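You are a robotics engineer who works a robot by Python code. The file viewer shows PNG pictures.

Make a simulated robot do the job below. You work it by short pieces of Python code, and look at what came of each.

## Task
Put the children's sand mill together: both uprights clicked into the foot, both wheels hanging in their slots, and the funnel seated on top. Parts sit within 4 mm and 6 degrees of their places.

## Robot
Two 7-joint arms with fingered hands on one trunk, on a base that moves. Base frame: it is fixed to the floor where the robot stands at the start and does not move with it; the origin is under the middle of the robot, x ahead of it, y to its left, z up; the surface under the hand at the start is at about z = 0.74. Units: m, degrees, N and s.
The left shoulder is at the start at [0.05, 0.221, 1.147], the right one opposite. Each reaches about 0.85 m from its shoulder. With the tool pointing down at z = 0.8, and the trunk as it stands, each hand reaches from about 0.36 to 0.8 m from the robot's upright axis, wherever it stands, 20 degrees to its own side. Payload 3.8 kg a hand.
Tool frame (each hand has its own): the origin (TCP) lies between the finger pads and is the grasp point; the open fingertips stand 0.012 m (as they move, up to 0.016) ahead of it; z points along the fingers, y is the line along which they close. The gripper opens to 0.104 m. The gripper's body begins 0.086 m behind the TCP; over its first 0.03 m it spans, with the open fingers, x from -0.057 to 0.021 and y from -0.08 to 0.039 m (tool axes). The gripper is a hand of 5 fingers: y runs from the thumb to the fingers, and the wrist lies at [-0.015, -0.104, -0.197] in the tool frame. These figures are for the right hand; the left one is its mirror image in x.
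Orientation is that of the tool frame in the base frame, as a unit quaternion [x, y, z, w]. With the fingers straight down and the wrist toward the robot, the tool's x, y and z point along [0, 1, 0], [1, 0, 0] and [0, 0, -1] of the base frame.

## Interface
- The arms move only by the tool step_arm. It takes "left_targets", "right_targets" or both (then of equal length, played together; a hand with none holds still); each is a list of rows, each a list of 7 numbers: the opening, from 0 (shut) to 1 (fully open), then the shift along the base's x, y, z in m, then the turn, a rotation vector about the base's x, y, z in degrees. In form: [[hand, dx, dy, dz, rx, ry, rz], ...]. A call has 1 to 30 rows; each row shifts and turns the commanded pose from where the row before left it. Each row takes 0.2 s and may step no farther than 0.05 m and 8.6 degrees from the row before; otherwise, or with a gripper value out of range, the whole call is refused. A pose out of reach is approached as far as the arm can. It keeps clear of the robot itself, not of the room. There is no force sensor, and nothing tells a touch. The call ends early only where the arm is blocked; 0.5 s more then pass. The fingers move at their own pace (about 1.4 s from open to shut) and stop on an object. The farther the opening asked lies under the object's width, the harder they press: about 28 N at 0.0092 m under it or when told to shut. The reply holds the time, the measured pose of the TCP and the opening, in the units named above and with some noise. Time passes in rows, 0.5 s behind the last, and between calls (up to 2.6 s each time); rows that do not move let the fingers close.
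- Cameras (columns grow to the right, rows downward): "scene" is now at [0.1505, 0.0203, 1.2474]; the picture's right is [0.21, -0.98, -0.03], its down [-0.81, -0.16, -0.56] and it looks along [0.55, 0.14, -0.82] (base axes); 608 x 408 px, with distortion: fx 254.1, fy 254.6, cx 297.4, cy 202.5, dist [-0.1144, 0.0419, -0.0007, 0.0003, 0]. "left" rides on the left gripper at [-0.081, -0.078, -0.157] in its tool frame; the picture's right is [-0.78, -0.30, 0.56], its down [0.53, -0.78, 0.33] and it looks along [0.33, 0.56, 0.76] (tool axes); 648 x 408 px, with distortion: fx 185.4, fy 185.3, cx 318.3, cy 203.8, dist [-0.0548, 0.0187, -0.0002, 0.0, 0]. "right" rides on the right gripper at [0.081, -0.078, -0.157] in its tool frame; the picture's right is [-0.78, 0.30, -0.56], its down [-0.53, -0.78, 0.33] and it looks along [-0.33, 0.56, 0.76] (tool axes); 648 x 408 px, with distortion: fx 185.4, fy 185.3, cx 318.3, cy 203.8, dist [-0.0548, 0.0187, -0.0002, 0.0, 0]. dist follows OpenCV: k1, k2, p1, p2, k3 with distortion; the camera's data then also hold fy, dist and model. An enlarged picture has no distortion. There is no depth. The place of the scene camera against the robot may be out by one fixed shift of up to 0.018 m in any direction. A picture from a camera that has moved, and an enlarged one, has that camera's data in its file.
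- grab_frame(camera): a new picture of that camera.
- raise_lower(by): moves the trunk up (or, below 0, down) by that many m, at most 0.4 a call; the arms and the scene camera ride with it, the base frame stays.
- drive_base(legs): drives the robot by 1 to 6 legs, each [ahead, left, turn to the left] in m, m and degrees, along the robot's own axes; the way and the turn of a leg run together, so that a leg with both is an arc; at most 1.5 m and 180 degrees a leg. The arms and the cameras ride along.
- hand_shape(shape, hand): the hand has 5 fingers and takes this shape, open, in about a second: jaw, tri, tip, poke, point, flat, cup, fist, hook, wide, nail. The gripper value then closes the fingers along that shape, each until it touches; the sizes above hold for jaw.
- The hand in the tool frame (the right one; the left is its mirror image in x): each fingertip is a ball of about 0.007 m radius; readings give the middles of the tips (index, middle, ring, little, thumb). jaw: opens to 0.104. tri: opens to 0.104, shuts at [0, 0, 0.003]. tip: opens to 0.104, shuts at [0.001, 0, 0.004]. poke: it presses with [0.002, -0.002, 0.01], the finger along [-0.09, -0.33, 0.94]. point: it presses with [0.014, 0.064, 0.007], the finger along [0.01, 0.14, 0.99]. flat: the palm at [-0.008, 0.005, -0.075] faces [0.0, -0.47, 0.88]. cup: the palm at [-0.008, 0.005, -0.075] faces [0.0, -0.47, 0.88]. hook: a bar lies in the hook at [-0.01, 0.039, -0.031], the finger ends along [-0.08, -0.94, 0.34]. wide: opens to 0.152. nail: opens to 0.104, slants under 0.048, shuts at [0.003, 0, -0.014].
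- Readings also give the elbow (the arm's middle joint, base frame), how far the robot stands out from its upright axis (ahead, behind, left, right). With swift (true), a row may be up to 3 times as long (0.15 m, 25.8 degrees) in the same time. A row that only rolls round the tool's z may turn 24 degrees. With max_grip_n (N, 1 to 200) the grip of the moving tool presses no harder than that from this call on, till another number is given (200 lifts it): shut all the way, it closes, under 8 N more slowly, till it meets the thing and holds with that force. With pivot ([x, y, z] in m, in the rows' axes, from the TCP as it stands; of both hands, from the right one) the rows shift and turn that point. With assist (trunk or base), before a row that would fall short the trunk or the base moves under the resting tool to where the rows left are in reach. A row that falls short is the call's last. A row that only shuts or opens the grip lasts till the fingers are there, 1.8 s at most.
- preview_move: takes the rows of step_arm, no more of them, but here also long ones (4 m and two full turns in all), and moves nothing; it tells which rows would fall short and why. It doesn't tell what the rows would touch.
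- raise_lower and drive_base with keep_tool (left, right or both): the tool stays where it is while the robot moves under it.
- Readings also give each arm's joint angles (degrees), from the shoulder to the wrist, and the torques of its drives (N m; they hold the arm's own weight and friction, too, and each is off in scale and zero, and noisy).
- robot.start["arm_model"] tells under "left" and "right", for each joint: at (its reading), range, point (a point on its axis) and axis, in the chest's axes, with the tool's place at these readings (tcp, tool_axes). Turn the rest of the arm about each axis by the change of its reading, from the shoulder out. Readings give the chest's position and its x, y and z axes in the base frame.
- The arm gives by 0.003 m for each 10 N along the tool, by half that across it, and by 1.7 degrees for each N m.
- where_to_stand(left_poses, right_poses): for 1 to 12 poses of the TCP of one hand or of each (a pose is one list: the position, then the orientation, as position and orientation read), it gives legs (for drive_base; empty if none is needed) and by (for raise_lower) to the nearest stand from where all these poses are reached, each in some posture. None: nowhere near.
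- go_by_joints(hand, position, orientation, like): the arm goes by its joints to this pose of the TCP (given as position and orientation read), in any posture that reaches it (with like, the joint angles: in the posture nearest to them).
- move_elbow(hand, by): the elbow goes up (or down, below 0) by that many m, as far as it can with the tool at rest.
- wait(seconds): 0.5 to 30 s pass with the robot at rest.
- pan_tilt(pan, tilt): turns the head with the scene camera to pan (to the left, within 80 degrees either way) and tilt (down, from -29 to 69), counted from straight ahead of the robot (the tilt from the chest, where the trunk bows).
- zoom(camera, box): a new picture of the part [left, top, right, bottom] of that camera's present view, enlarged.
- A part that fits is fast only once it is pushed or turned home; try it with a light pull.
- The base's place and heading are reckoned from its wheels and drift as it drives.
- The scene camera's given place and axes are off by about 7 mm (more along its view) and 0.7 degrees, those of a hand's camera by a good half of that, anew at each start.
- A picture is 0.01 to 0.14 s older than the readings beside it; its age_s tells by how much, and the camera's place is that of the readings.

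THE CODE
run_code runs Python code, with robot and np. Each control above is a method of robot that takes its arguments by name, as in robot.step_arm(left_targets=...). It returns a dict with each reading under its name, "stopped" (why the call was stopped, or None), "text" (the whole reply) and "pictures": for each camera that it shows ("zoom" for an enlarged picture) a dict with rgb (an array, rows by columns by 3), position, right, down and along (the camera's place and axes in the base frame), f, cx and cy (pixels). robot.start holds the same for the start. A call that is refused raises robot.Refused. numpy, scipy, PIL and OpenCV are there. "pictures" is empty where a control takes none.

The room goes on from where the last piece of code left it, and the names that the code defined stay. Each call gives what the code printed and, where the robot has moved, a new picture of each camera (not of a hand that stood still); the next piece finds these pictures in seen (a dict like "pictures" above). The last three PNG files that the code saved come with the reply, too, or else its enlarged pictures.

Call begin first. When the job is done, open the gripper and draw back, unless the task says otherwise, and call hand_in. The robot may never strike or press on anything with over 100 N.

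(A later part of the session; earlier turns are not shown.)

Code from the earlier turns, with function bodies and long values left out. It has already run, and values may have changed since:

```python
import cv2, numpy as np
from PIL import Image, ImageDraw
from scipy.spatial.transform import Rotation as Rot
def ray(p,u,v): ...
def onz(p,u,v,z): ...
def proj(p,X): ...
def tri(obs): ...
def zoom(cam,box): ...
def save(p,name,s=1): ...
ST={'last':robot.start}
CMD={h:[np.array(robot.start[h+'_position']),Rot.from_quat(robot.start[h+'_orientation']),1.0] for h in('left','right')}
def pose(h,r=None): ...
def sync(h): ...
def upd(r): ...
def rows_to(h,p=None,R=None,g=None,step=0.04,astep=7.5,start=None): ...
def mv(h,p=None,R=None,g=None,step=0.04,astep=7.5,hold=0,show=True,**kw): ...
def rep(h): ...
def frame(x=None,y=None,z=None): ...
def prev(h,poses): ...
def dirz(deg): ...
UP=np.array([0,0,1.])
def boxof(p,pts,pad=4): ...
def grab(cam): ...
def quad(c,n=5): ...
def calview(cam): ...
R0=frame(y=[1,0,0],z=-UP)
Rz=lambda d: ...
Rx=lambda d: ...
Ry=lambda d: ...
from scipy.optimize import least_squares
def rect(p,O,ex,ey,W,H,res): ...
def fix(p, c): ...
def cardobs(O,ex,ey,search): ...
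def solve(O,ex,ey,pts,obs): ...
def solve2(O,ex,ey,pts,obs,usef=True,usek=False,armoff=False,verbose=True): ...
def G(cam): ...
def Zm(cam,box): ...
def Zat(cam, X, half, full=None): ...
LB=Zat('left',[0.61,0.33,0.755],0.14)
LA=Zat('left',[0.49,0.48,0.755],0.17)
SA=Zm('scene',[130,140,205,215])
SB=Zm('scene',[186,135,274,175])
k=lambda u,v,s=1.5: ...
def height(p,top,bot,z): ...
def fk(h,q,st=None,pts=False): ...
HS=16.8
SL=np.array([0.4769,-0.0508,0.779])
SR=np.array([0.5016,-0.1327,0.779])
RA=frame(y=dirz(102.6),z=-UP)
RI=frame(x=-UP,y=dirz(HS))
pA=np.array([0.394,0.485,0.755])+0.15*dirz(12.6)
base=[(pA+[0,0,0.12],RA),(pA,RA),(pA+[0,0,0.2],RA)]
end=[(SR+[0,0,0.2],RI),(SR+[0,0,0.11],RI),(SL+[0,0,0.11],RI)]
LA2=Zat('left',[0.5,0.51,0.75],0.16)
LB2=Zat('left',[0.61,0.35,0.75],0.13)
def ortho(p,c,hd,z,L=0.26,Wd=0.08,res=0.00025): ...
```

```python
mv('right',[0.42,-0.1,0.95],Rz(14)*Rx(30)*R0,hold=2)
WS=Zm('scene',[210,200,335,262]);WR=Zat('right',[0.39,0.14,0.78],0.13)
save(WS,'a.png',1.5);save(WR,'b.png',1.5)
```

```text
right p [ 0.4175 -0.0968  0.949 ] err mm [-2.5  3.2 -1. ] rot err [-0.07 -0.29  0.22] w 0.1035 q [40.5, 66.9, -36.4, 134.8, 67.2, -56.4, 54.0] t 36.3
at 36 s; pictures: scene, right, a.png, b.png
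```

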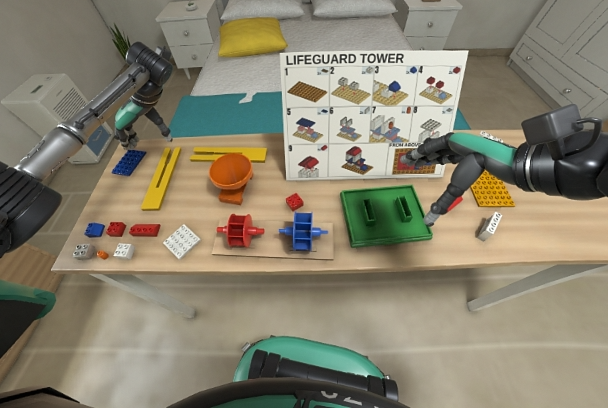

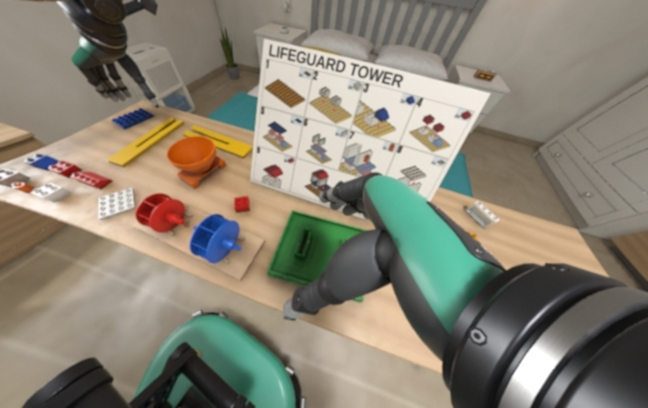

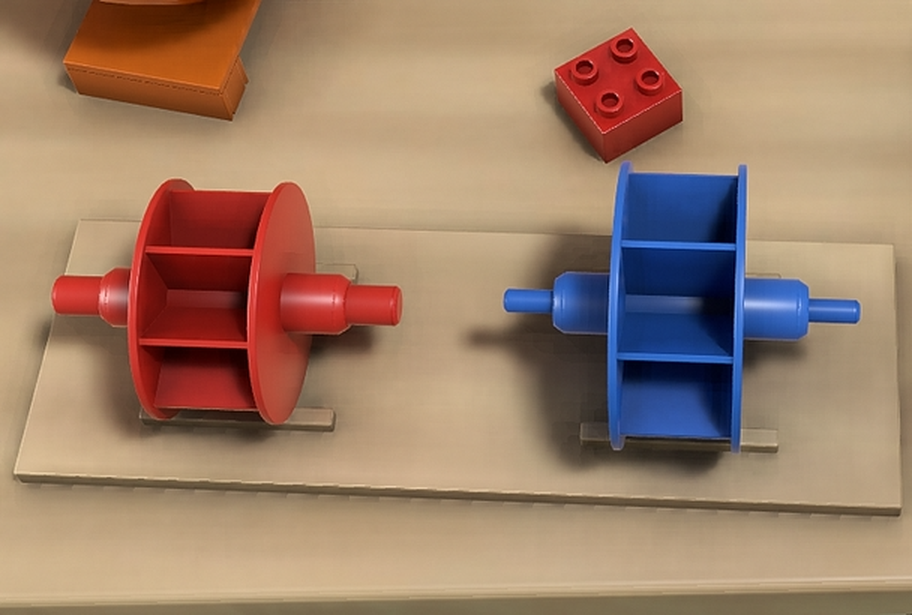

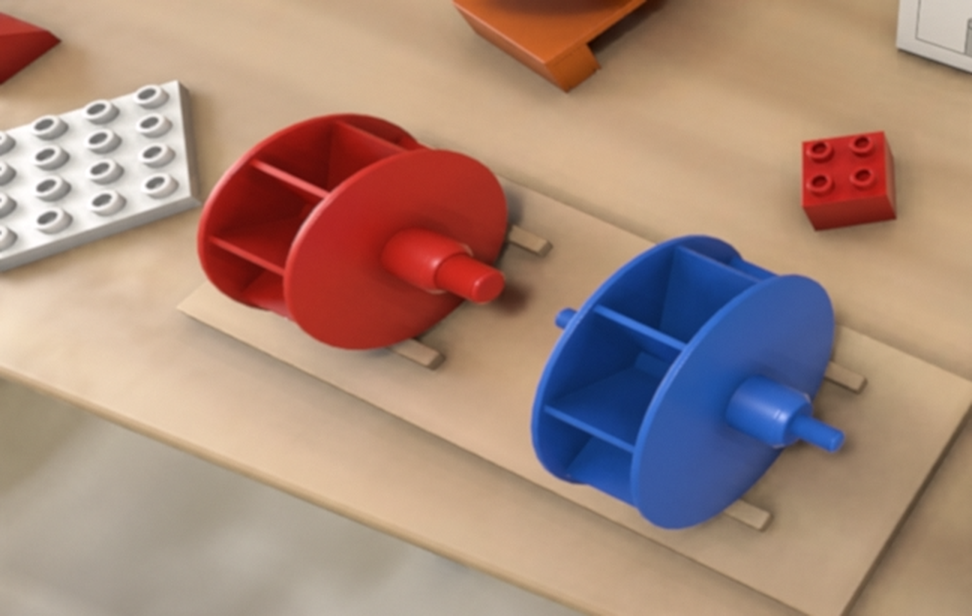

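```python
Xb,e=tri([(WS,*k(858,312)),(WR,*k(836,441))]);print(Xb,e)
Xr,e=tri([(WS,*k(396,306)),(WR,*k(488,287))]);print(Xr,e)
print('board',tri([(WS,*k(14,474)),(WR,*k(177,307))]),'brick',tri([(WS,*k(607,162)),(WR,*k(816,230))]),'funnel corner',tri([(WS,*k(233,120)),(WR,*k(567,92))]))
Xb2=onz(WS,*k(505,300),Xb[2]);Xr2=onz(WS,*k(54,294),Xr[2]);print(Xb2,Xr2,np.linalg.norm(Xb2-Xb),np.linalg.norm(Xr2-Xr))
def circ(c,ax,r,n=60):
    ax=ax/np.linalg.norm(ax);a=np.cross(ax,[0.3,0.2,0.9]);a/=np.linalg.norm(a);b=np.cross(ax,a);t=np.linspace(0,2*np.pi,n)
    return c+r*(np.cos(t)[:,None]*a+np.sin(t)[:,None]*b)
def overlay(p,lines,name,s=1.5,col=(255,255,255)):
    im=Image.fromarray(p['rgb']);im=im.resize((int(im.width*s),int(im.height*s)),Image.LANCZOS);d=ImageDraw.Draw(im)
    for l in lines:
        uv=(proj(p,l)+0.5)*s-0.5;d.line([tuple(x) for x in uv],fill=col,width=1)
    im.save(name)
def wheel(c,ax,R,rp,hw=0.0185,hh=0.0365,hp=0.051):
    ax=ax/np.linalg.norm(ax)
    return [circ(c+s*h*ax,ax,r) for s in(1,-1) for h,r in((hw,R),(hh-0.002,0.009),(hp,rp))]
cb=(Xb+Xb2)/2;cr=(Xr+Xr2)/2;print(cb,cr,np.degrees(np.arctan2(*(Xb2-Xb)[1::-1])),np.degrees(np.arctan2(*(Xr2-Xr)[1::-1])))
Ls=wheel(cb,Xb2-Xb,0.042,0.0035)+wheel(cr,Xr2-Xr,0.036,0.006)
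overlay(WS,Ls,'a.png');overlay(WR,Ls,'b.png')
```

```text
[0.3974 0.0326 0.79  ] [0.0002, 0.0002]
[0.3765 0.1672 0.7821] [0.0001, 0.0001]
board (array([0.3167, 0.2768, 0.7444]), [0.0006, 0.0006]) brick (array([0.4637, 0.1243, 0.7398]), [0.0006, 0.0006]) funnel corner (array([0.4557, 0.2556, 0.7399]), [0.0009, 0.0009])
[0.3809 0.1341 0.79  ] [0.3602 0.2694 0.7821] 0.10275517726504645 0.10357103917655792
[0.3891 0.0833 0.79  ] [0.3684 0.2183 0.7821] 99.20220351855048 99.05858015150302
at 36 s; pictures: a.png, b.png
```

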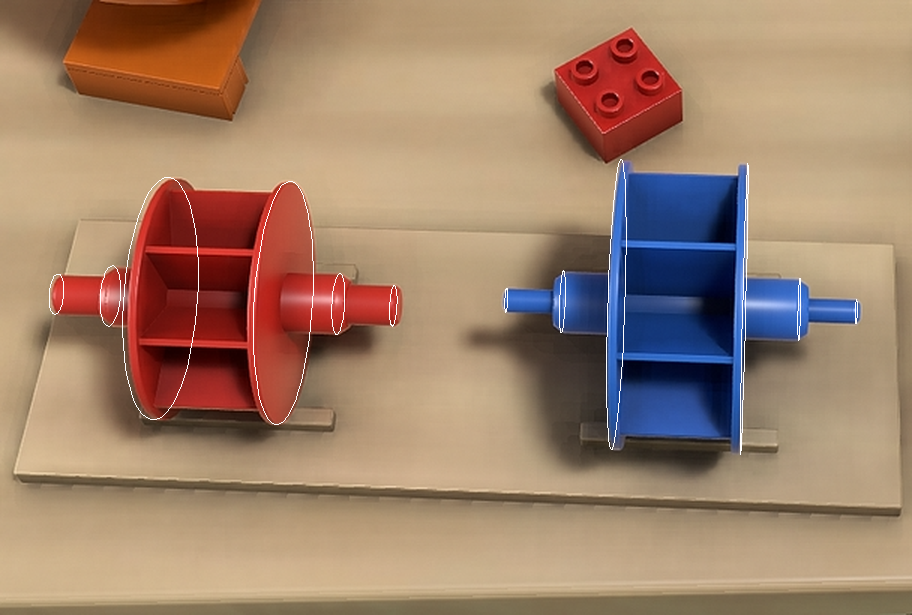

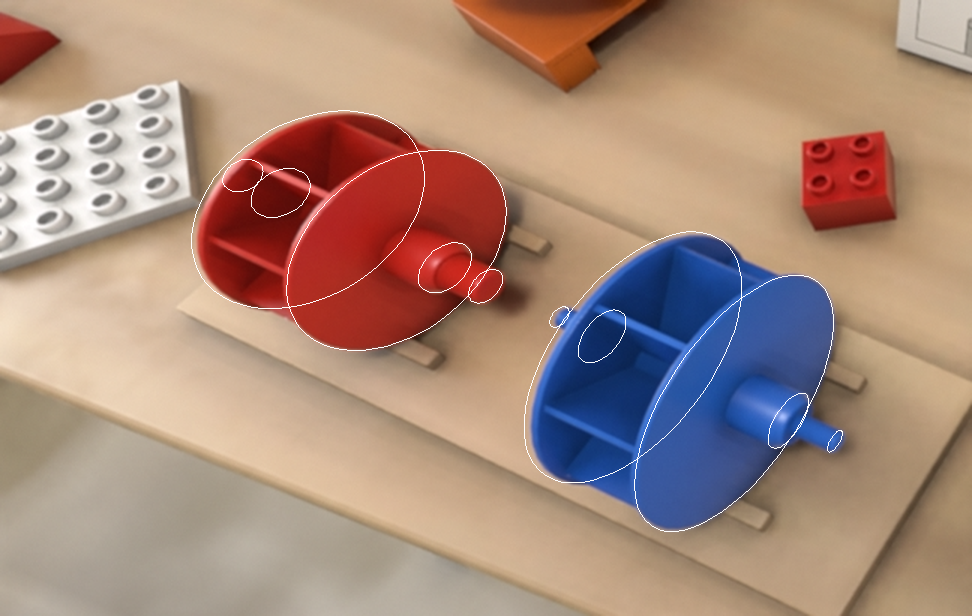

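```python
def jac(h,st=None):
    st=st or ST['last'];q=np.array(st[h+'_joint angles'],float);p,R=fk(h,q,st);J=np.zeros((6,7))
    for i in range(7):
        d=q.copy();d[i]+=0.01;p2,R2=fk(h,d,st);J[:3,i]=(p2-p)/np.radians(0.01);J[3:,i]=(R2*R.inv()).as_rotvec()/np.radians(0.01)
    return J
def tau(h): return np.array(ST['last'][h+'_joint torques'])
def force(h,t0):
    # force the tool exerts on the world, from the torque change
    J=jac(h);w=np.array([1,1,1,1,2,2,2.]);return np.linalg.lstsq(J[:3].T*w[:,None],(tau(h)-t0)*w,rcond=None)[0]
def probe(h,d,n,fmax=5,t0=None,**kw):
    d=np.array(d,float);u=d/np.linalg.norm(d)
    for i in range(n):
        r=mv(h,CMD[h][0]+d,show=False,**kw)
        if t0 is None: t0=tau(h)
        F=force(h,t0);p,R=pose(h)
        print('cmd',CMD[h][0],'err',np.round((p-CMD[h][0])*1000,1),'rot',np.round((R*CMD[h][1].inv()).as_rotvec(degrees=True),1),'F',np.round(F,1),'w',r[h+'_gripper_width'])
        if r.get('stopped') or F@u>fmax: break
    return t0
RA=frame(y=dirz(102.2),z=-UP);gA=np.array([0.5543,0.5231,0.0])
mv('left',gA+[0,0,0.80],RA,g=0.7);mv('left',gA+[0,0,0.764],step=0.012,hold=1)
t0=probe('left',[0,0,-0.002],4,4)
LA3=Zat('left',gA+[0,0,0.75],0.09);SA3=Zat('scene',gA+[0,0,0.75],0.08)
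```

```text
left p [0.5555 0.5219 0.8013] err mm [ 1.2 -1.2  1.3] rot err [-0.09 -0.24  0.2 ] w 0.0701 q [59.3, 45.4, -46.3, 59.2, 25.3, -97.9, 104.7] t 37.2
left p [0.5543 0.5211 0.7659] err mm [ 0.  -2.   1.9] rot err [-0.09 -0.24  0.2 ] w 0.0736 q [57.4, 43.1, -46.6, 55.0, 24.1, -93.5, 105.9] t 38.2
cmd [0.5543 0.5231 0.762 ] err [-0.3 -1.3  2.9] rot [-0.1 -0.4  0.2] F [0. 0. 0.] w 0.0736
cmd [0.5543 0.5231 0.76  ] err [ 1.2 -0.8  1.1] rot [ 0.  -0.2  0.3] F [-0.7 -0.1 -2.1] w 0.0735
cmd [0.5543 0.5231 0.758 ] err [ 1.3 -0.6  2.7] rot [ 0.4 -0.2  0.3] F [ 0.2  0.4 -3.8] w 0.0735
cmd [0.5543 0.5231 0.756 ] err [ 1.5 -0.8  4.8] rot [ 0.5 -0.3  0.2] F [-1.1  0.2 -6.3] w 0.0736
at 41 s; pictures: scene, left, 128_zoom.png, 130_zoom.png
```

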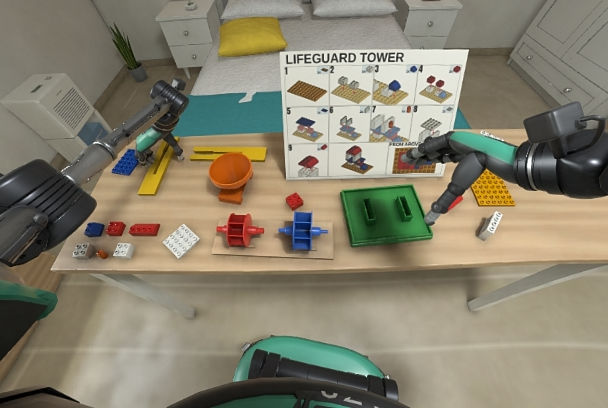

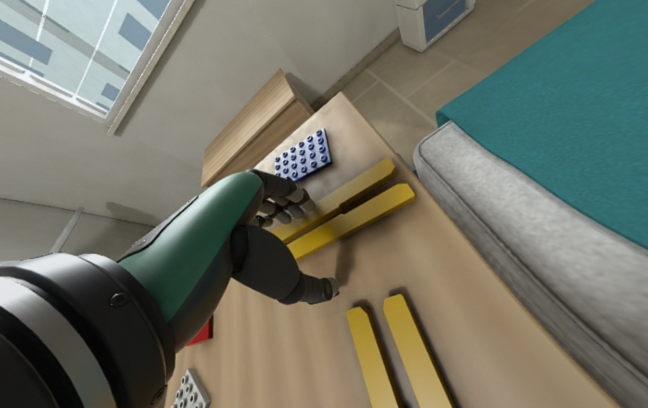

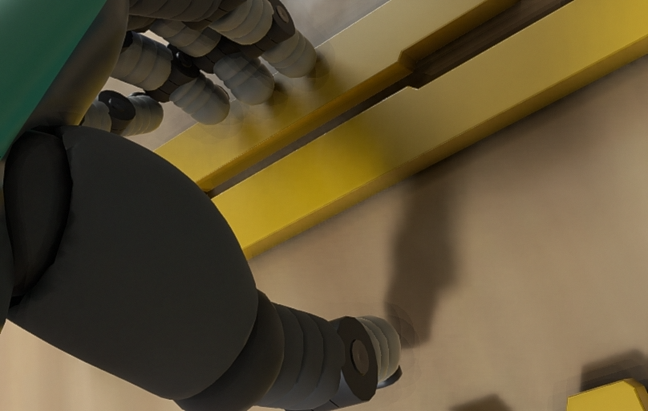

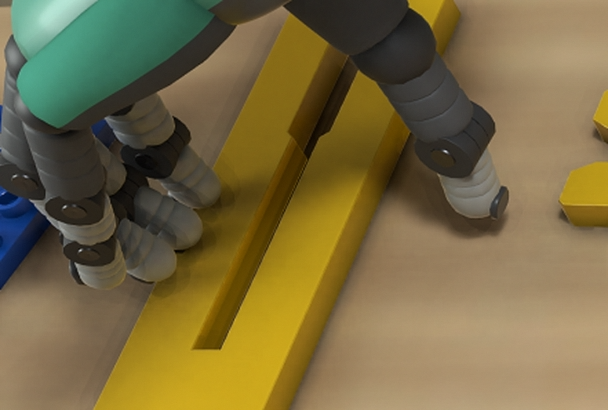

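```python
S_before=G('scene');print(S_before['position'],ST['last']['robot x, y, heading'],ST['last']['chest position'],ST['last']['left_fingertips'])
PL_OUT=np.array([(0,-25),(0,25),(222,25),(222,11),(215,6.65),(157,6.65),(154.5,4.15),(68,4.15),(68,-4.15),(154.5,-4.15),(157,-6.65),(215,-6.65),(222,-11),(222,-25),(0,-25)])/1000
def plate_lines(p,R):
    # plate frame: x along (from the solid end), y across, z thickness (mid plane)
    return [R.apply(np.c_[PL_OUT,np.full(len(PL_OUT),z)])+p for z in(0.005,-0.005)]
LsA=plate_lines(np.array([0.393,0.4882,0.741]),Rz(12.2))
overlay(LA3,LsA,'a.png');
mv('left',gA+[0,0,0.80],step=0.01,hold=1)
SA4=Zm('scene',[100,130,230,217]);overlay(SA4,LsA,'b.png')
overlay(Zat('left',gA+[0,0,0.75],0.12),LsA,'c.png')
```

```text
[0.1491 0.0307 1.263 ] [0.001, -0.0023, 0.0] [0.0107, -0.0015, 1.151] [[-0.0058, 0.0434, 0.0037], [0.0107, 0.0433, 0.0038], [0.0266, 0.0447, 0.0], [0.0432, 0.045, -0.0131], [-0.0002, -0.0439, 0.0033]]
left p [0.5564 0.5228 0.8008] err mm [ 2.1 -0.3  0.8] rot err [-0.2  -0.25  0.32] w 0.0736 q [60.0, 46.3, -47.9, 59.6, 26.7, -97.7, 105.3] t 42.2
at 42 s; pictures: scene, left, a.png, b.png, c.png
```

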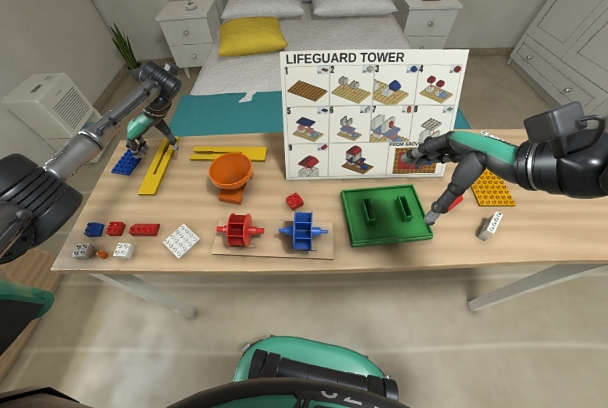

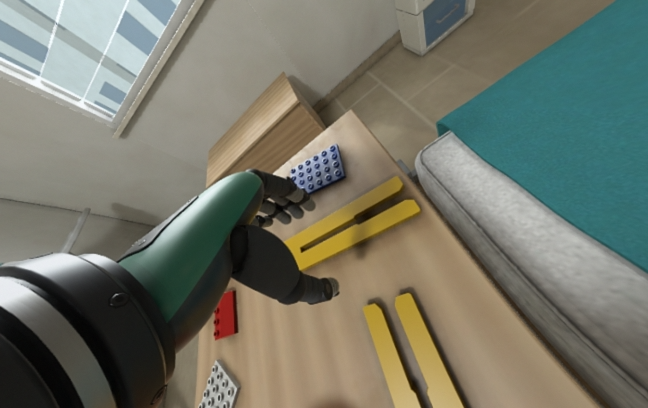

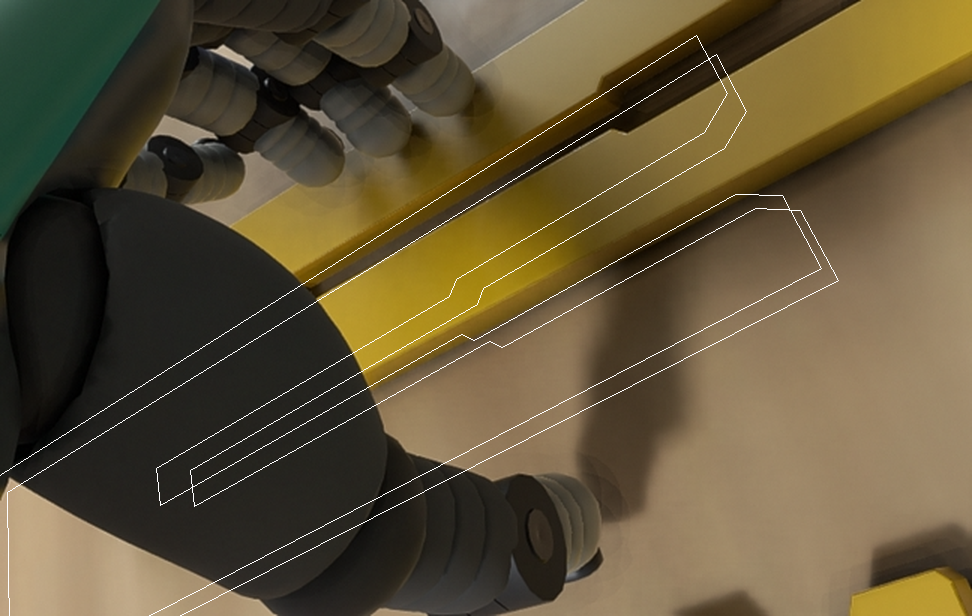

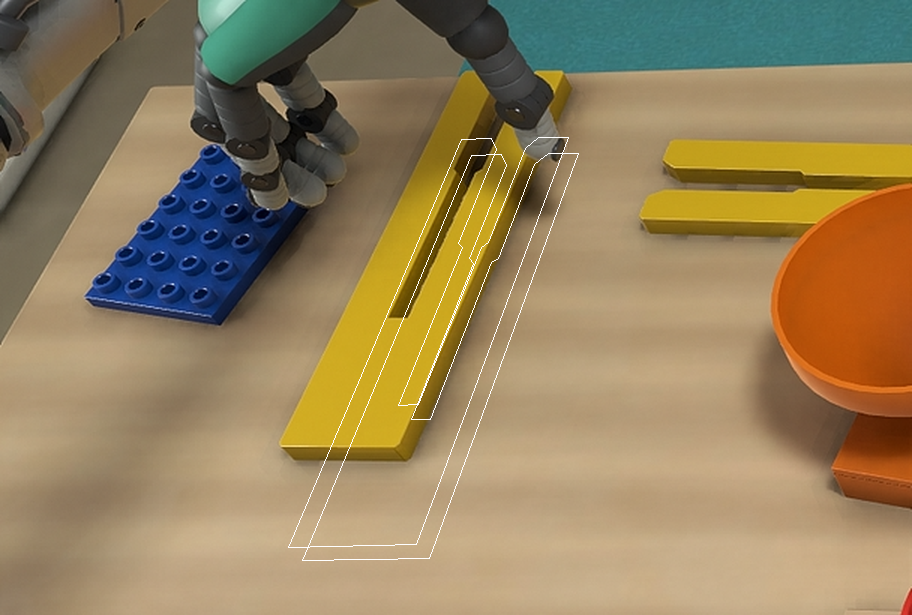

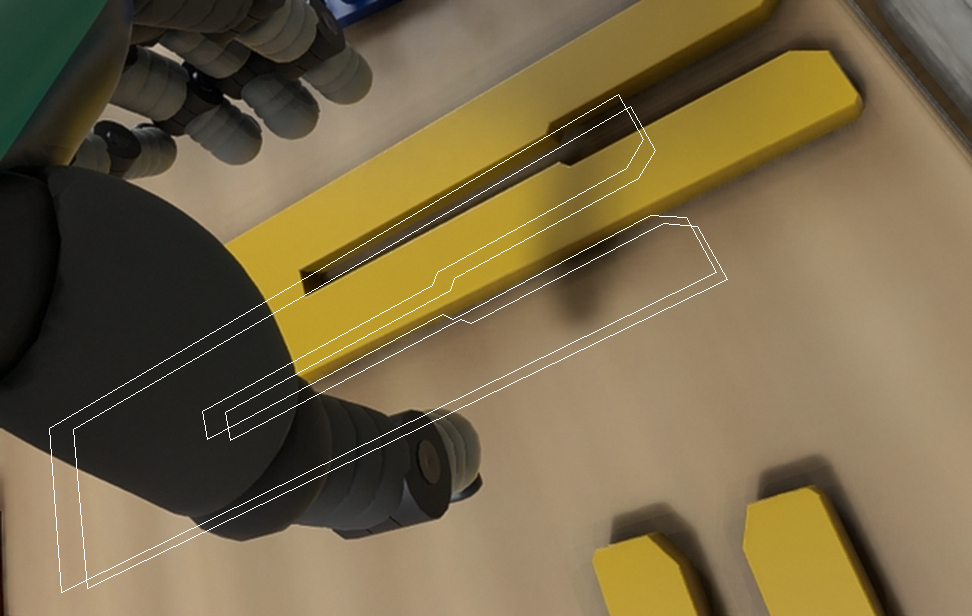

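```python
from scipy.ndimage import map_coordinates,gaussian_filter
def yellow(rgb):
    f=gaussian_filter(rgb.astype(float),(0.7,0.7,0));R,Gc,B=f[...,0],f[...,1],f[...,2]
    s=(np.minimum(R,Gc)-B)/(R+Gc+B+30);ratio=Gc/(R+1)
    return np.clip(s/0.3,0,1)*np.clip((ratio-0.55)/0.12,0,1)*np.clip((1.15-ratio)/0.15,0,1)
def prism_edges(out,hz,ds=0.003):
    P=[];T=[]
    for z in(hz,-hz):
        for a,b in zip(out[:-1],out[1:]):
            L=np.linalg.norm(b-a);n=int(L/ds)
            for t in (np.arange(n)+0.5)/max(n,1):
                if min(t,1-t)*L>0.002: P.append([*(a+t*(b-a)),z]);T.append([*((b-a)/L),0])
    for a in out[:-1]:
        for z in(-0.002,0.002): P.append([*a,z]);T.append([0,0,1])
    return np.array(P),np.array(T)
PE,PT=prism_edges(PL_OUT,0.005)
def plate_mask(pic,p,R,s=2):
    H,W=pic['rgb'].shape[:2];m=np.zeros((H*s,W*s),np.uint8)
    a,b=[((proj(pic,l)+0.5)*s-0.5) for l in plate_lines(p,R)]
    f=lambda poly:cv2.fillPoly(m,[np.round(np.clip(poly,-1e5,1e5)*16).astype(np.int32)],1,shift=4)
    f(a);f(b)
    for i in range(len(a)-1): f(np.array([a[i],a[i+1],b[i+1],b[i]]))
    return m
def fit_plate(pics,p,R,free=(0,1,2,3,4,5),ranges=(0.006,0.003,0.0015,0.001),xr=(-1,1),verbose=True,prior=None):
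    Y=[yellow(q['rgb']) for q in pics];p=np.array(p,float);free=list(free);cen=np.array([0.11,0,0])
    for rg in ranges:
        M=[]
        for q,y in zip(pics,Y):
            H,W=y.shape;X=R.apply(PE)+p;uv=proj(q,X);t=proj(q,X+R.apply(PT)*1e-3)-uv;t/=np.linalg.norm(t,axis=1,keepdims=True)+1e-9;n=np.c_[t[:,1],-t[:,0]]
            m=plate_mask(q,p,R);smp=lambda im,xy,o=1:map_coordinates(im,[xy[...,1],xy[...,0]],order=o,mode='nearest')
            a=smp(m,(uv+1.5*n+0.5)*2-0.5,0).astype(int);b=smp(m,(uv-1.5*n+0.5)*2-0.5,0).astype(int)
            ok=(a!=b)&(uv[:,0]>4)&(uv[:,0]<W-5)&(uv[:,1]>4)&(uv[:,1]<H-5)&(PE[:,0]>=xr[0])&(PE[:,0]<=xr[1]);n=n*np.where(a>b,-1,1)[:,None]
            sc=((X-q['position'])@q['along'])/q['f'];idx=[];tg=[]
            for i in np.where(ok)[0]:
                r=max(rg/sc[i],3);s=np.arange(-r-2,r+2.01,0.25);v=smp(y,uv[i]+s[:,None]*n[i]);g=v[:-12]-v[12:]
                j=np.argmax(g)
                if g[j]<0.35 or j==0 or j==len(g)-1: continue
                lo=max(0,j-6);hi=min(len(g),j+7);w=np.clip(g[lo:hi]-0.6*g[j],0,None)
                idx.append(i);tg.append(uv[i]+(w@s[6:-6][lo:hi]/w.sum())*n[i])
            idx=np.array(idx,int);M.append((q,idx,np.array(tg).reshape(-1,2),n[idx],sc[idx]))
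        def app(x):
            d=np.zeros(6);d[free]=x;R2=R*Rot.from_rotvec(d[3:]);return p+R.apply(cen+d[:3])-R2.apply(cen),R2
        def f(x):
            p2,R2=app(x);out=[((proj(q,R2.apply(PE[i])+p2)-tg)*n).sum(1)*sc*1000 for q,i,tg,n,sc in M if len(i)]
            return np.r_[np.concatenate(out),x*5]
        s=least_squares(f,np.zeros(len(free)),loss='cauchy',f_scale=max(0.3,rg*200),x_scale=[0.001 if i<3 else 0.01 for i in free]);e=f(s.x)[:-len(free)];p,R=app(s.x)
    if verbose: print('fit n',[len(m[1]) for m in M],'med mm',np.median(np.abs(e)).round(2),'p',p,'x',R.apply([1,0,0]),'y',R.apply([0,1,0]))
    return p,R
b1=onz(SA4,*k(279,446),0.748);b2=onz(SA4,*k(403,447),0.748);c=(b1+b2)/2;c[2]=0.743;print(c)
LA4=Zat('left',c+0.14*dirz(12),0.14)
pS,RS=fit_plate([SA4],c,Rz(12),free=(0,1,5),ranges=(0.01,0.006,0.003,0.001))
pL,RL=fit_plate([LA4],pS,RS,free=(0,1,5));pL2,RL2=fit_plate([LA4],pL,RL,free=(0,1,2,5))
overlay(SA4,plate_lines(pS,RS),'a.png');overlay(LA4,plate_lines(pL,RL),'b.png')
```

```text
[0.434  0.5169 0.743 ]
fit n [164] med mm 0.15 p [0.4343 0.5181 0.743 ] x [0.9849 0.173  0.    ] y [-0.173   0.9849  0.    ]
fit n [129] med mm 0.11 p [0.4332 0.5235 0.743 ] x [0.9839 0.179  0.    ] y [-0.179   0.9839  0.    ]
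fit n [128] med mm 0.11 p [0.4332 0.5236 0.7428] x [0.9839 0.1789 0.    ] y [-0.1789  0.9839  0.    ]
at 42 s; pictures: a.png, b.png
```

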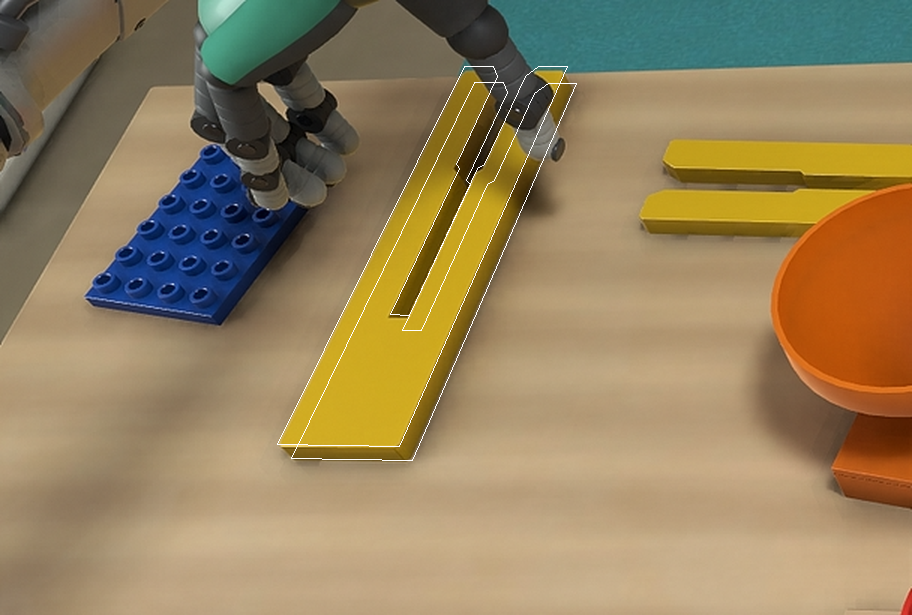

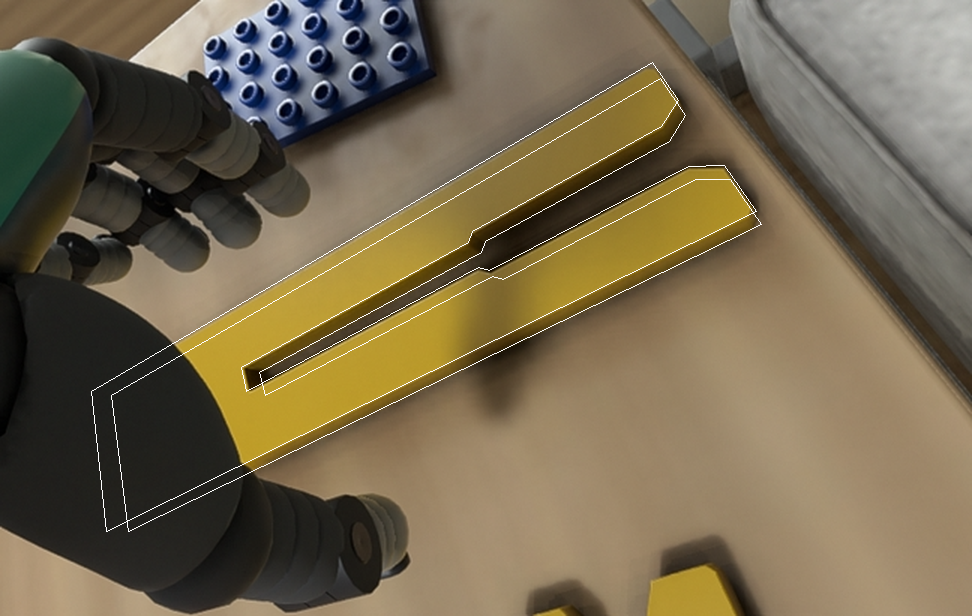

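```python
def tips(h,r=None):
    p,R=pose(h,r);return R.apply(np.array((r or ST['last'])[h+'_fingertips']))+p
def tiplines(h,pic): return [circ(t,t-pic['position'],0.007) for t in tips(h)]
def hdg(R): v=R.apply([1,0,0]);return np.degrees(np.arctan2(v[1],v[0]))
gA=pL+RL.apply([0.165,0,0]);gA[2]=0;RA=frame(y=dirz(hdg(RL)+90),z=-UP)
_=prev('left',[(gA+[0,0,0.78],RA),(gA+[0,0,0.75],RA)])
mv('left',gA+[0,0,0.785],RA,step=0.02,hold=1)
LA4=Zat('left',pL+RL.apply([0.14,0,0]),0.13)
pL,RL=fit_plate([LA4],pL,RL,free=(0,1,2,5));p,R=pose('left');print('plate grasp point in tool',R.inv().apply(pL+RL.apply([0.165,0,0])-p))
overlay(LA4,plate_lines(pL,RL)+tiplines('left',LA4),'a.png')
```

```text
every row is in reach
left fingertips at the last pose, as now bent (base frame): [[0.594, 0.596, 0.747], [0.577, 0.593, 0.747], [0.562, 0.591, 0.751], [0.546, 0.589, 0.764], [0.604, 0.509, 0.748]]
left p [0.597  0.5536 0.7856] err mm [1.4 0.6 0.6] rot err [ 0.03 -0.34  0.13] w 0.0736 q [71.9, 33.0, -50.6, 27.1, 21.6, -82.2, 95.0] t 43.4
fit n [86] med mm 0.18 p [0.4309 0.5262 0.7393] x [0.9845 0.1756 0.    ] y [-0.1756  0.9845  0.    ]
plate grasp point in tool [0.0036 0.0022 0.0463]
at 43 s; pictures: scene, left, a.png
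```

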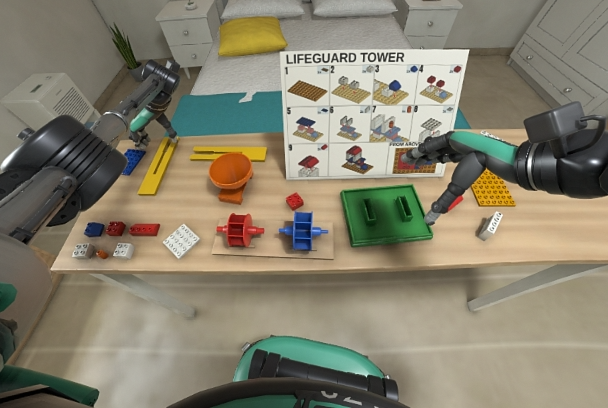

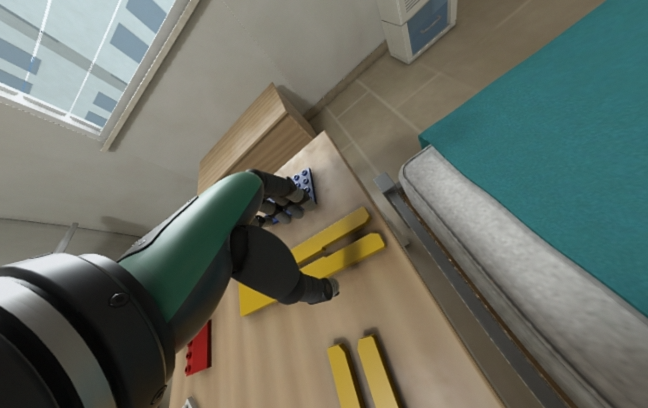

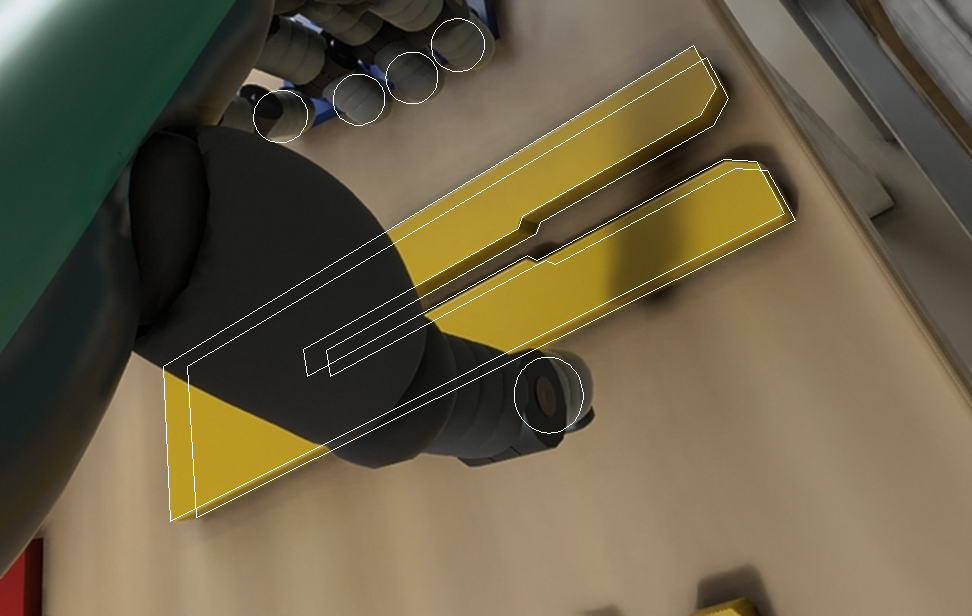

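```python
mv('left',gA+[0,0,0.758],g=0.66,step=0.01,hold=1)
t0=probe('left',[0,0,-0.0015],7,2.5)
LA4=Zat('left',gA+[0,0,0.75],0.07);SA3=Zat('scene',gA+[0,0,0.75],0.07)
```

```text
left p [0.5962 0.5517 0.7579] err mm [ 0.6 -1.3 -0.1] rot err [ 0.14 -0.33  0.13] w 0.0699 q [75.1, 25.7, -50.4, 11.0, 19.3, -73.5, 93.7] t 44.6
cmd [0.5956 0.553  0.7565] err [-0.5 -1.7  1.5] rot [ 0.1 -0.3  0.1] F [0. 0. 0.] w 0.0699
cmd [0.5956 0.553  0.755 ] err [-0.8 -1.   1.5] rot [ 0.1 -0.3  0.1] F [-0.3  0.2  0.3] w 0.0699
cmd [0.5956 0.553  0.7535] err [-0.9 -0.8  1.4] rot [ 0.1 -0.3  0.1] F [-0.   0.2 -0.6] w 0.0699
cmd [0.5956 0.553  0.752 ] err [-1.  -0.8  2.9] rot [ 0.1 -0.3  0.1] F [0.1 0.3 0.6] w 0.0699
cmd [0.5956 0.553  0.7505] err [-0.8 -1.9  4.3] rot [ 0.1 -0.2  0.1] F [ 0.2 -0.   0.2] w 0.0699
cmd [0.5956 0.553  0.749 ] err [-1.3 -1.3  4. ] rot [ 0.1 -0.3  0.1] F [-0.  -0.   0.4] w 0.0699
cmd [0.5956 0.553  0.7475] err [-2.3 -0.2  3.4] rot [ 0.1 -0.3  0.1] F [-0.1  0.2 -0.4] w 0.0701
at 49 s; pictures: scene, left, 154_zoom.png, 156_zoom.png
```

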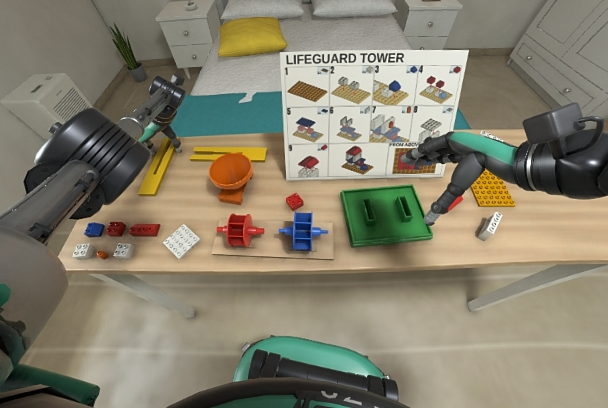

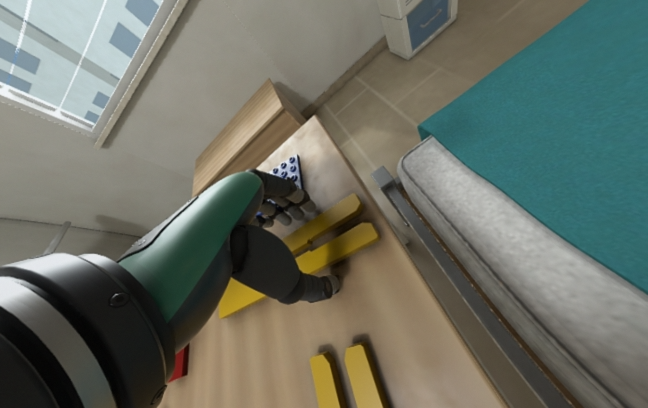

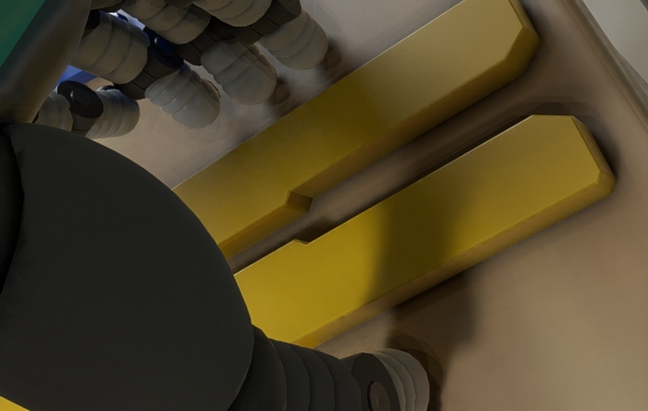

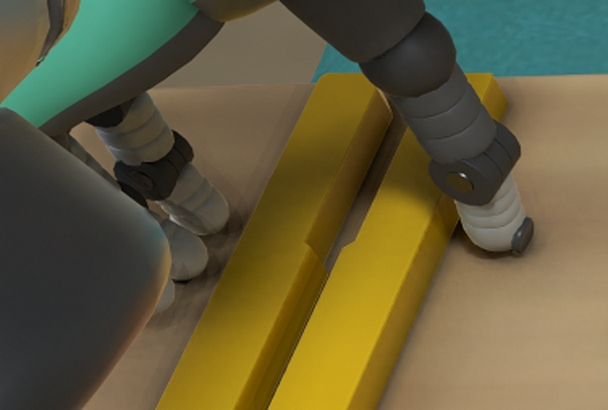

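```python
rep('left')
mv('left',gA+[0,0,0.78],step=0.015)
r=upd(robot.raise_lower(by=-0.06,keep_tool='both'));print(r['text'][:1500])
rep('left');rep('right')
```

```text
left p [0.5933 0.5528 0.7509] err mm [-2.3 -0.2  3.4] rot err [ 0.14 -0.33  0.13] w 0.0701 q [73.3, 26.4, -48.3, 12.9, 17.6, -73.6, 94.2] t 49.0
left p [0.5961 0.5539 0.7828] err mm [0.5 0.9 2.8] rot err [ 0.03 -0.34  0.13] w 0.0707 q [69.4, 32.6, -43.7, 28.8, 15.8, -83.1, 94.4] t 50.0
time_s: 51.7
left_position: [0.5943, 0.551, 0.7832]
left_orientation: [-0.091, 0.996, 0.0, 0.004]
left_gripper_width: 0.0707
left_shape: jaw
left_fingertips: [[-0.0059, 0.0404, 0.0043], [0.0114, 0.0421, 0.0034], [0.0265, 0.0424, 0.0003], [0.0416, 0.0444, -0.0125], [0.0005, -0.0415, 0.0024]]
left_joint angles: [69.3, 44.3, -42.3, 53.3, 21.0, -97.4, 95.2]
left_joint torques: [11.82, 3.25, 3.79, 3.23, -0.82, 0.01, 0.04]
left_elbow: [0.268, 0.4109, 0.9791]
right_position: [0.4181, -0.0972, 0.9502]
right_orientation: [0.593, 0.762, 0.161, -0.203]
right_gripper_width: 0.1035
right_shape: jaw
right_fingertips: [[0.0058, 0.0575, 0.0032], [-0.0112, 0.059, 0.0038], [-0.0269, 0.059, -0.0004], [-0.0432, 0.0579, -0.0186], [0.0001, -0.0596, 0.0018]]
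right_joint angles: [50.8, 68.3, -29.3, 139.3, 76.1, -64.6, 57.7]
right_joint torques: [5.82, 6.58, 4.69, 0.51, -0.38, 0.69, -0.11]
right_elbow: [0.1657, -0.486, 1.0031]
trunk travel left (down, up): [-0.165, 0.291]
robot x, y, heading: [0.0009, -0.0023, 0.0]
stands out: [0.64, 0.319, 0.621, 0.562]
chest position: [0.0327, 0.0001, 1.0907]
chest axes: [[0.9762, 0.0, -0.2167], [0.0, 1.0, 0.0], [0.2167, 0.0, 0.9762]]
head pan, tilt: [12.1, 47.7]
left p [0.5943 0.551  0.7832] err mm [-1.3 -2.   3.2] rot err [ 0.04 -0.46  0.13] w 0.0707 q [69.3, 44.3, -42.3, 53.3, 21.0, -97.4, 95.2] t 51.7
right p [ 0.4181 -0.0972  0.9502] err mm [-1.9  2.8  0.2] rot err [ 0.1  -0.25  0.15] w 0.1035 q [50.8, 68.3, -29.3, 139.3, 76.1, -64.6, 57.7] t 51.7
at 52 s; pictures: scene, left
```

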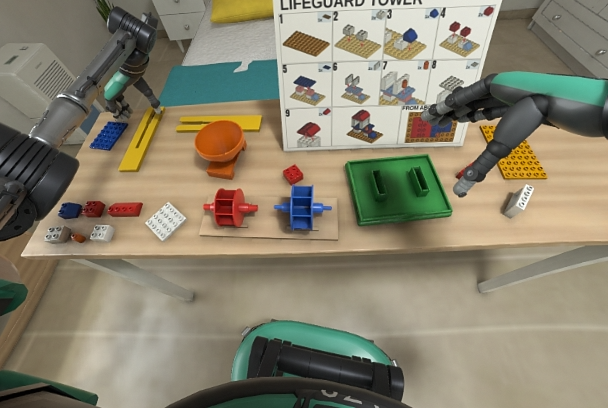

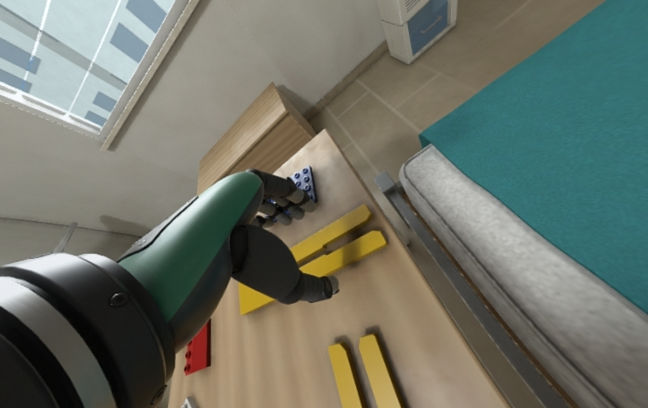

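```python
sync('left');sync('right')
mv('left',gA+[0,0,0.756],RA,step=0.01,hold=1)
t0=probe('left',[0,0,-0.0015],8,2.5)
```

```text
left p [0.5968 0.5543 0.7549] err mm [ 1.2  1.3 -1.1] rot err [-0.02  0.23  0.13] w 0.0707 q [68.9, 41.8, -42.8, 48.0, 20.0, -93.6, 95.2] t 52.6
cmd [0.5956 0.553  0.7545] err [1.6 1.4 1.1] rot [-0.   0.2  0.1] F [0. 0. 0.] w 0.0707
cmd [0.5956 0.553  0.753 ] err [0.6 2.1 1.7] rot [-0.   0.2  0.1] F [-0.2 -0.2  1.2] w 0.0707
cmd [0.5956 0.553  0.7515] err [2.2 0.7 0.8] rot [-0.   0.2  0.1] F [ 0.  -0.2  0.3] w 0.0708
cmd [0.5956 0.553  0.75  ] err [1.2 2.1 1.3] rot [0.1 0.1 0.1] F [-0.2 -0.1 -1.5] w 0.0703
cmd [0.5956 0.553  0.7485] err [-0.1  2.7  5.3] rot [0.4 0.3 0.1] F [-0.6 -0.7 -3.1] w 0.0703
at 55 s; pictures: scene, left
```

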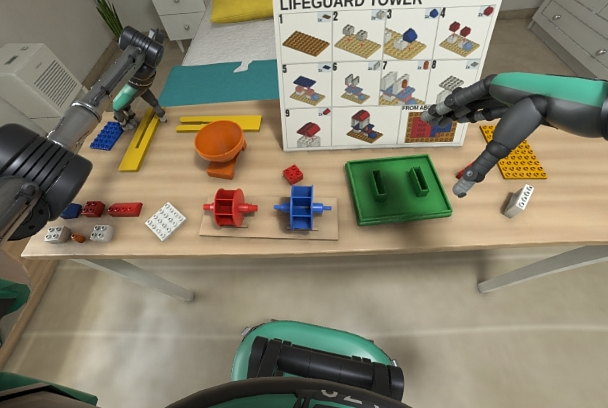

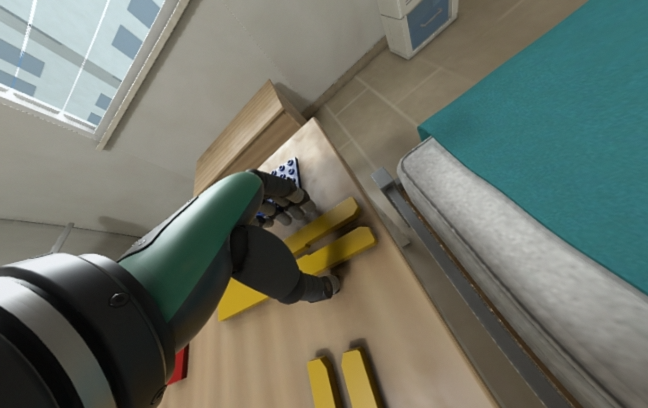

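```python
mv('left',gA+[0,0,0.7503])
r=mv('left',g=0.5,hold=1);print(r['left_fingertips'])
r=mv('left',g=0.0,hold=3);print(r['left_fingertips'],force('left',t0))
LA4=Zat('left',gA+[0,0,0.75],0.07);SA3=Zat('scene',gA+[0,0,0.75],0.07)
```

```text
left p [0.5968 0.5546 0.7516] err mm [1.2 1.6 1.3] rot err [0.22 0.13 0.02] w 0.0703 q [68.8, 41.4, -42.9, 47.2, 19.5, -93.0, 95.4] t 56.0
left p [0.5967 0.5533 0.7524] err mm [1.1 0.3 2.1] rot err [-0.01  0.11  0.02] w 0.0471 q [68.7, 41.4, -42.7, 47.3, 19.7, -92.9, 95.4] t 57.3
[[-0.0058, 0.0307, 0.0042], [0.0112, 0.0314, 0.0035], [0.0276, 0.0326, -0.0003], [0.042, 0.034, -0.0121], [0.0, -0.0286, 0.0024]]
left p [0.5976 0.5551 0.7511] err mm [2.  2.1 0.8] rot err [ 0.1   0.12 -0.1 ] w 0.0392 q [68.7, 41.5, -42.8, 47.3, 19.7, -92.9, 95.3] t 58.5
[[-0.0054, 0.0296, 0.0043], [0.0112, 0.0296, 0.0035], [0.0287, 0.0298, -0.0006], [0.042, 0.0243, -0.0117], [-0.0015, -0.0284, 0.0029]] [-0.8538 -0.3883 -1.5612]
at 59 s; pictures: scene, left, 172_zoom.png, 174_zoom.png
```

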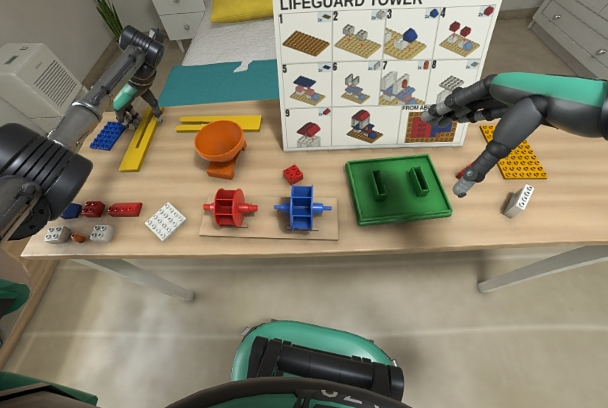

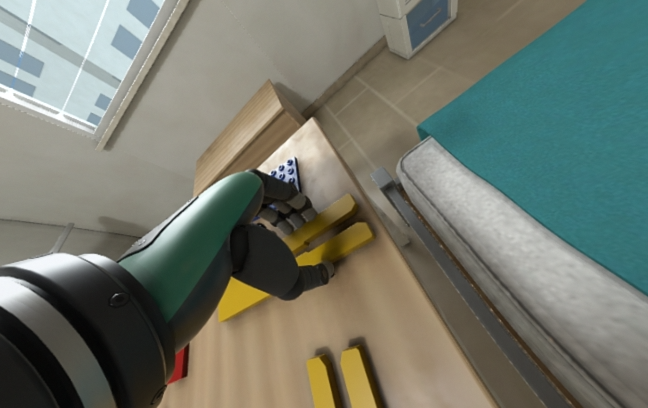

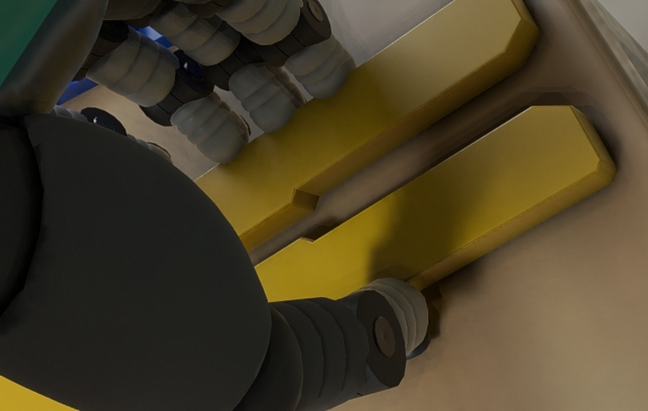

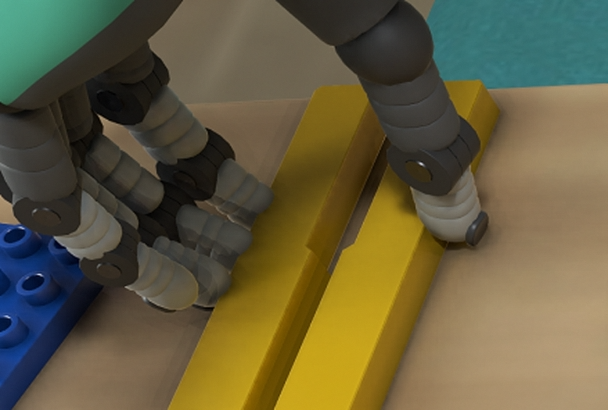

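```python
def inhand(h,p,R):
    ph,Rh=pose(h);return Rh.inv().apply(p-ph),Rh.inv()*R
def fromhand(h,ih):
    ph,Rh=pose(h);return Rh.apply(ih[0])+ph,Rh*ih[1]
IH0=Rot.from_matrix(np.array([[-1,0,0],[0,1,0],[0,0,-1.]]))
def showih(ih): print('in hand: origin',np.round(ih[0]*1000,1),'grasp pt',np.round((ih[0]+ih[1].apply([0.165,0,0]))*1000,1),'rot',np.round((ih[1]*IH0.inv()).as_rotvec(degrees=True),2))
def see_held(ih,name='a.png',half=0.13):
    p,R=fromhand('left',ih);Z=Zat('left',p+R.apply([0.12,0,0]),half);p,R=fit_plate([Z],p,R);overlay(Z,plate_lines(p,R),name);ih=inhand('left',p,R);showih(ih);return ih
IH=(np.array([0.168,0.001,0.008]),IH0);IH=see_held(IH)
r=mv('left',gA+[0,0,0.78],step=0.005,hold=2);print(r['left_fingertips'])
IH=see_held(IH,'b.png')
```

```text
fit n [66] med mm 0.15 p [0.4322 0.521  0.7414] x [ 0.9794  0.202  -0.0014] y [-0.2019  0.979   0.0275]
in hand: origin [168.8  -4.2  10. ] grasp pt [ 3.9 -0.1  9.9] rot [-1.45 -0.   -1.44]
left p [0.597  0.5521 0.78  ] err mm [ 1.4 -0.9  0. ] rot err [ 0.09  0.24 -0.1 ] w 0.0382 q [69.7, 43.1, -41.8, 51.0, 19.9, -96.6, 94.1] t 60.6
[[-0.0067, 0.029, 0.0038], [0.0107, 0.0312, 0.0052], [0.0273, 0.0278, -0.0004], [0.042, 0.0243, -0.0117], [0.0022, -0.0296, 0.003]]
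fit n [82] med mm 0.1 p [0.4324 0.5476 0.7215] x [0.9682 0.0664 0.2411] y [-0.0874  0.9931  0.0777]
in hand: origin [162.5  24.6  59.2] grasp pt [ 3.5  7.1 18.8] rot [ -3.67 -14.4    5.67]
at 61 s; pictures: scene, left, a.png, b.png
```

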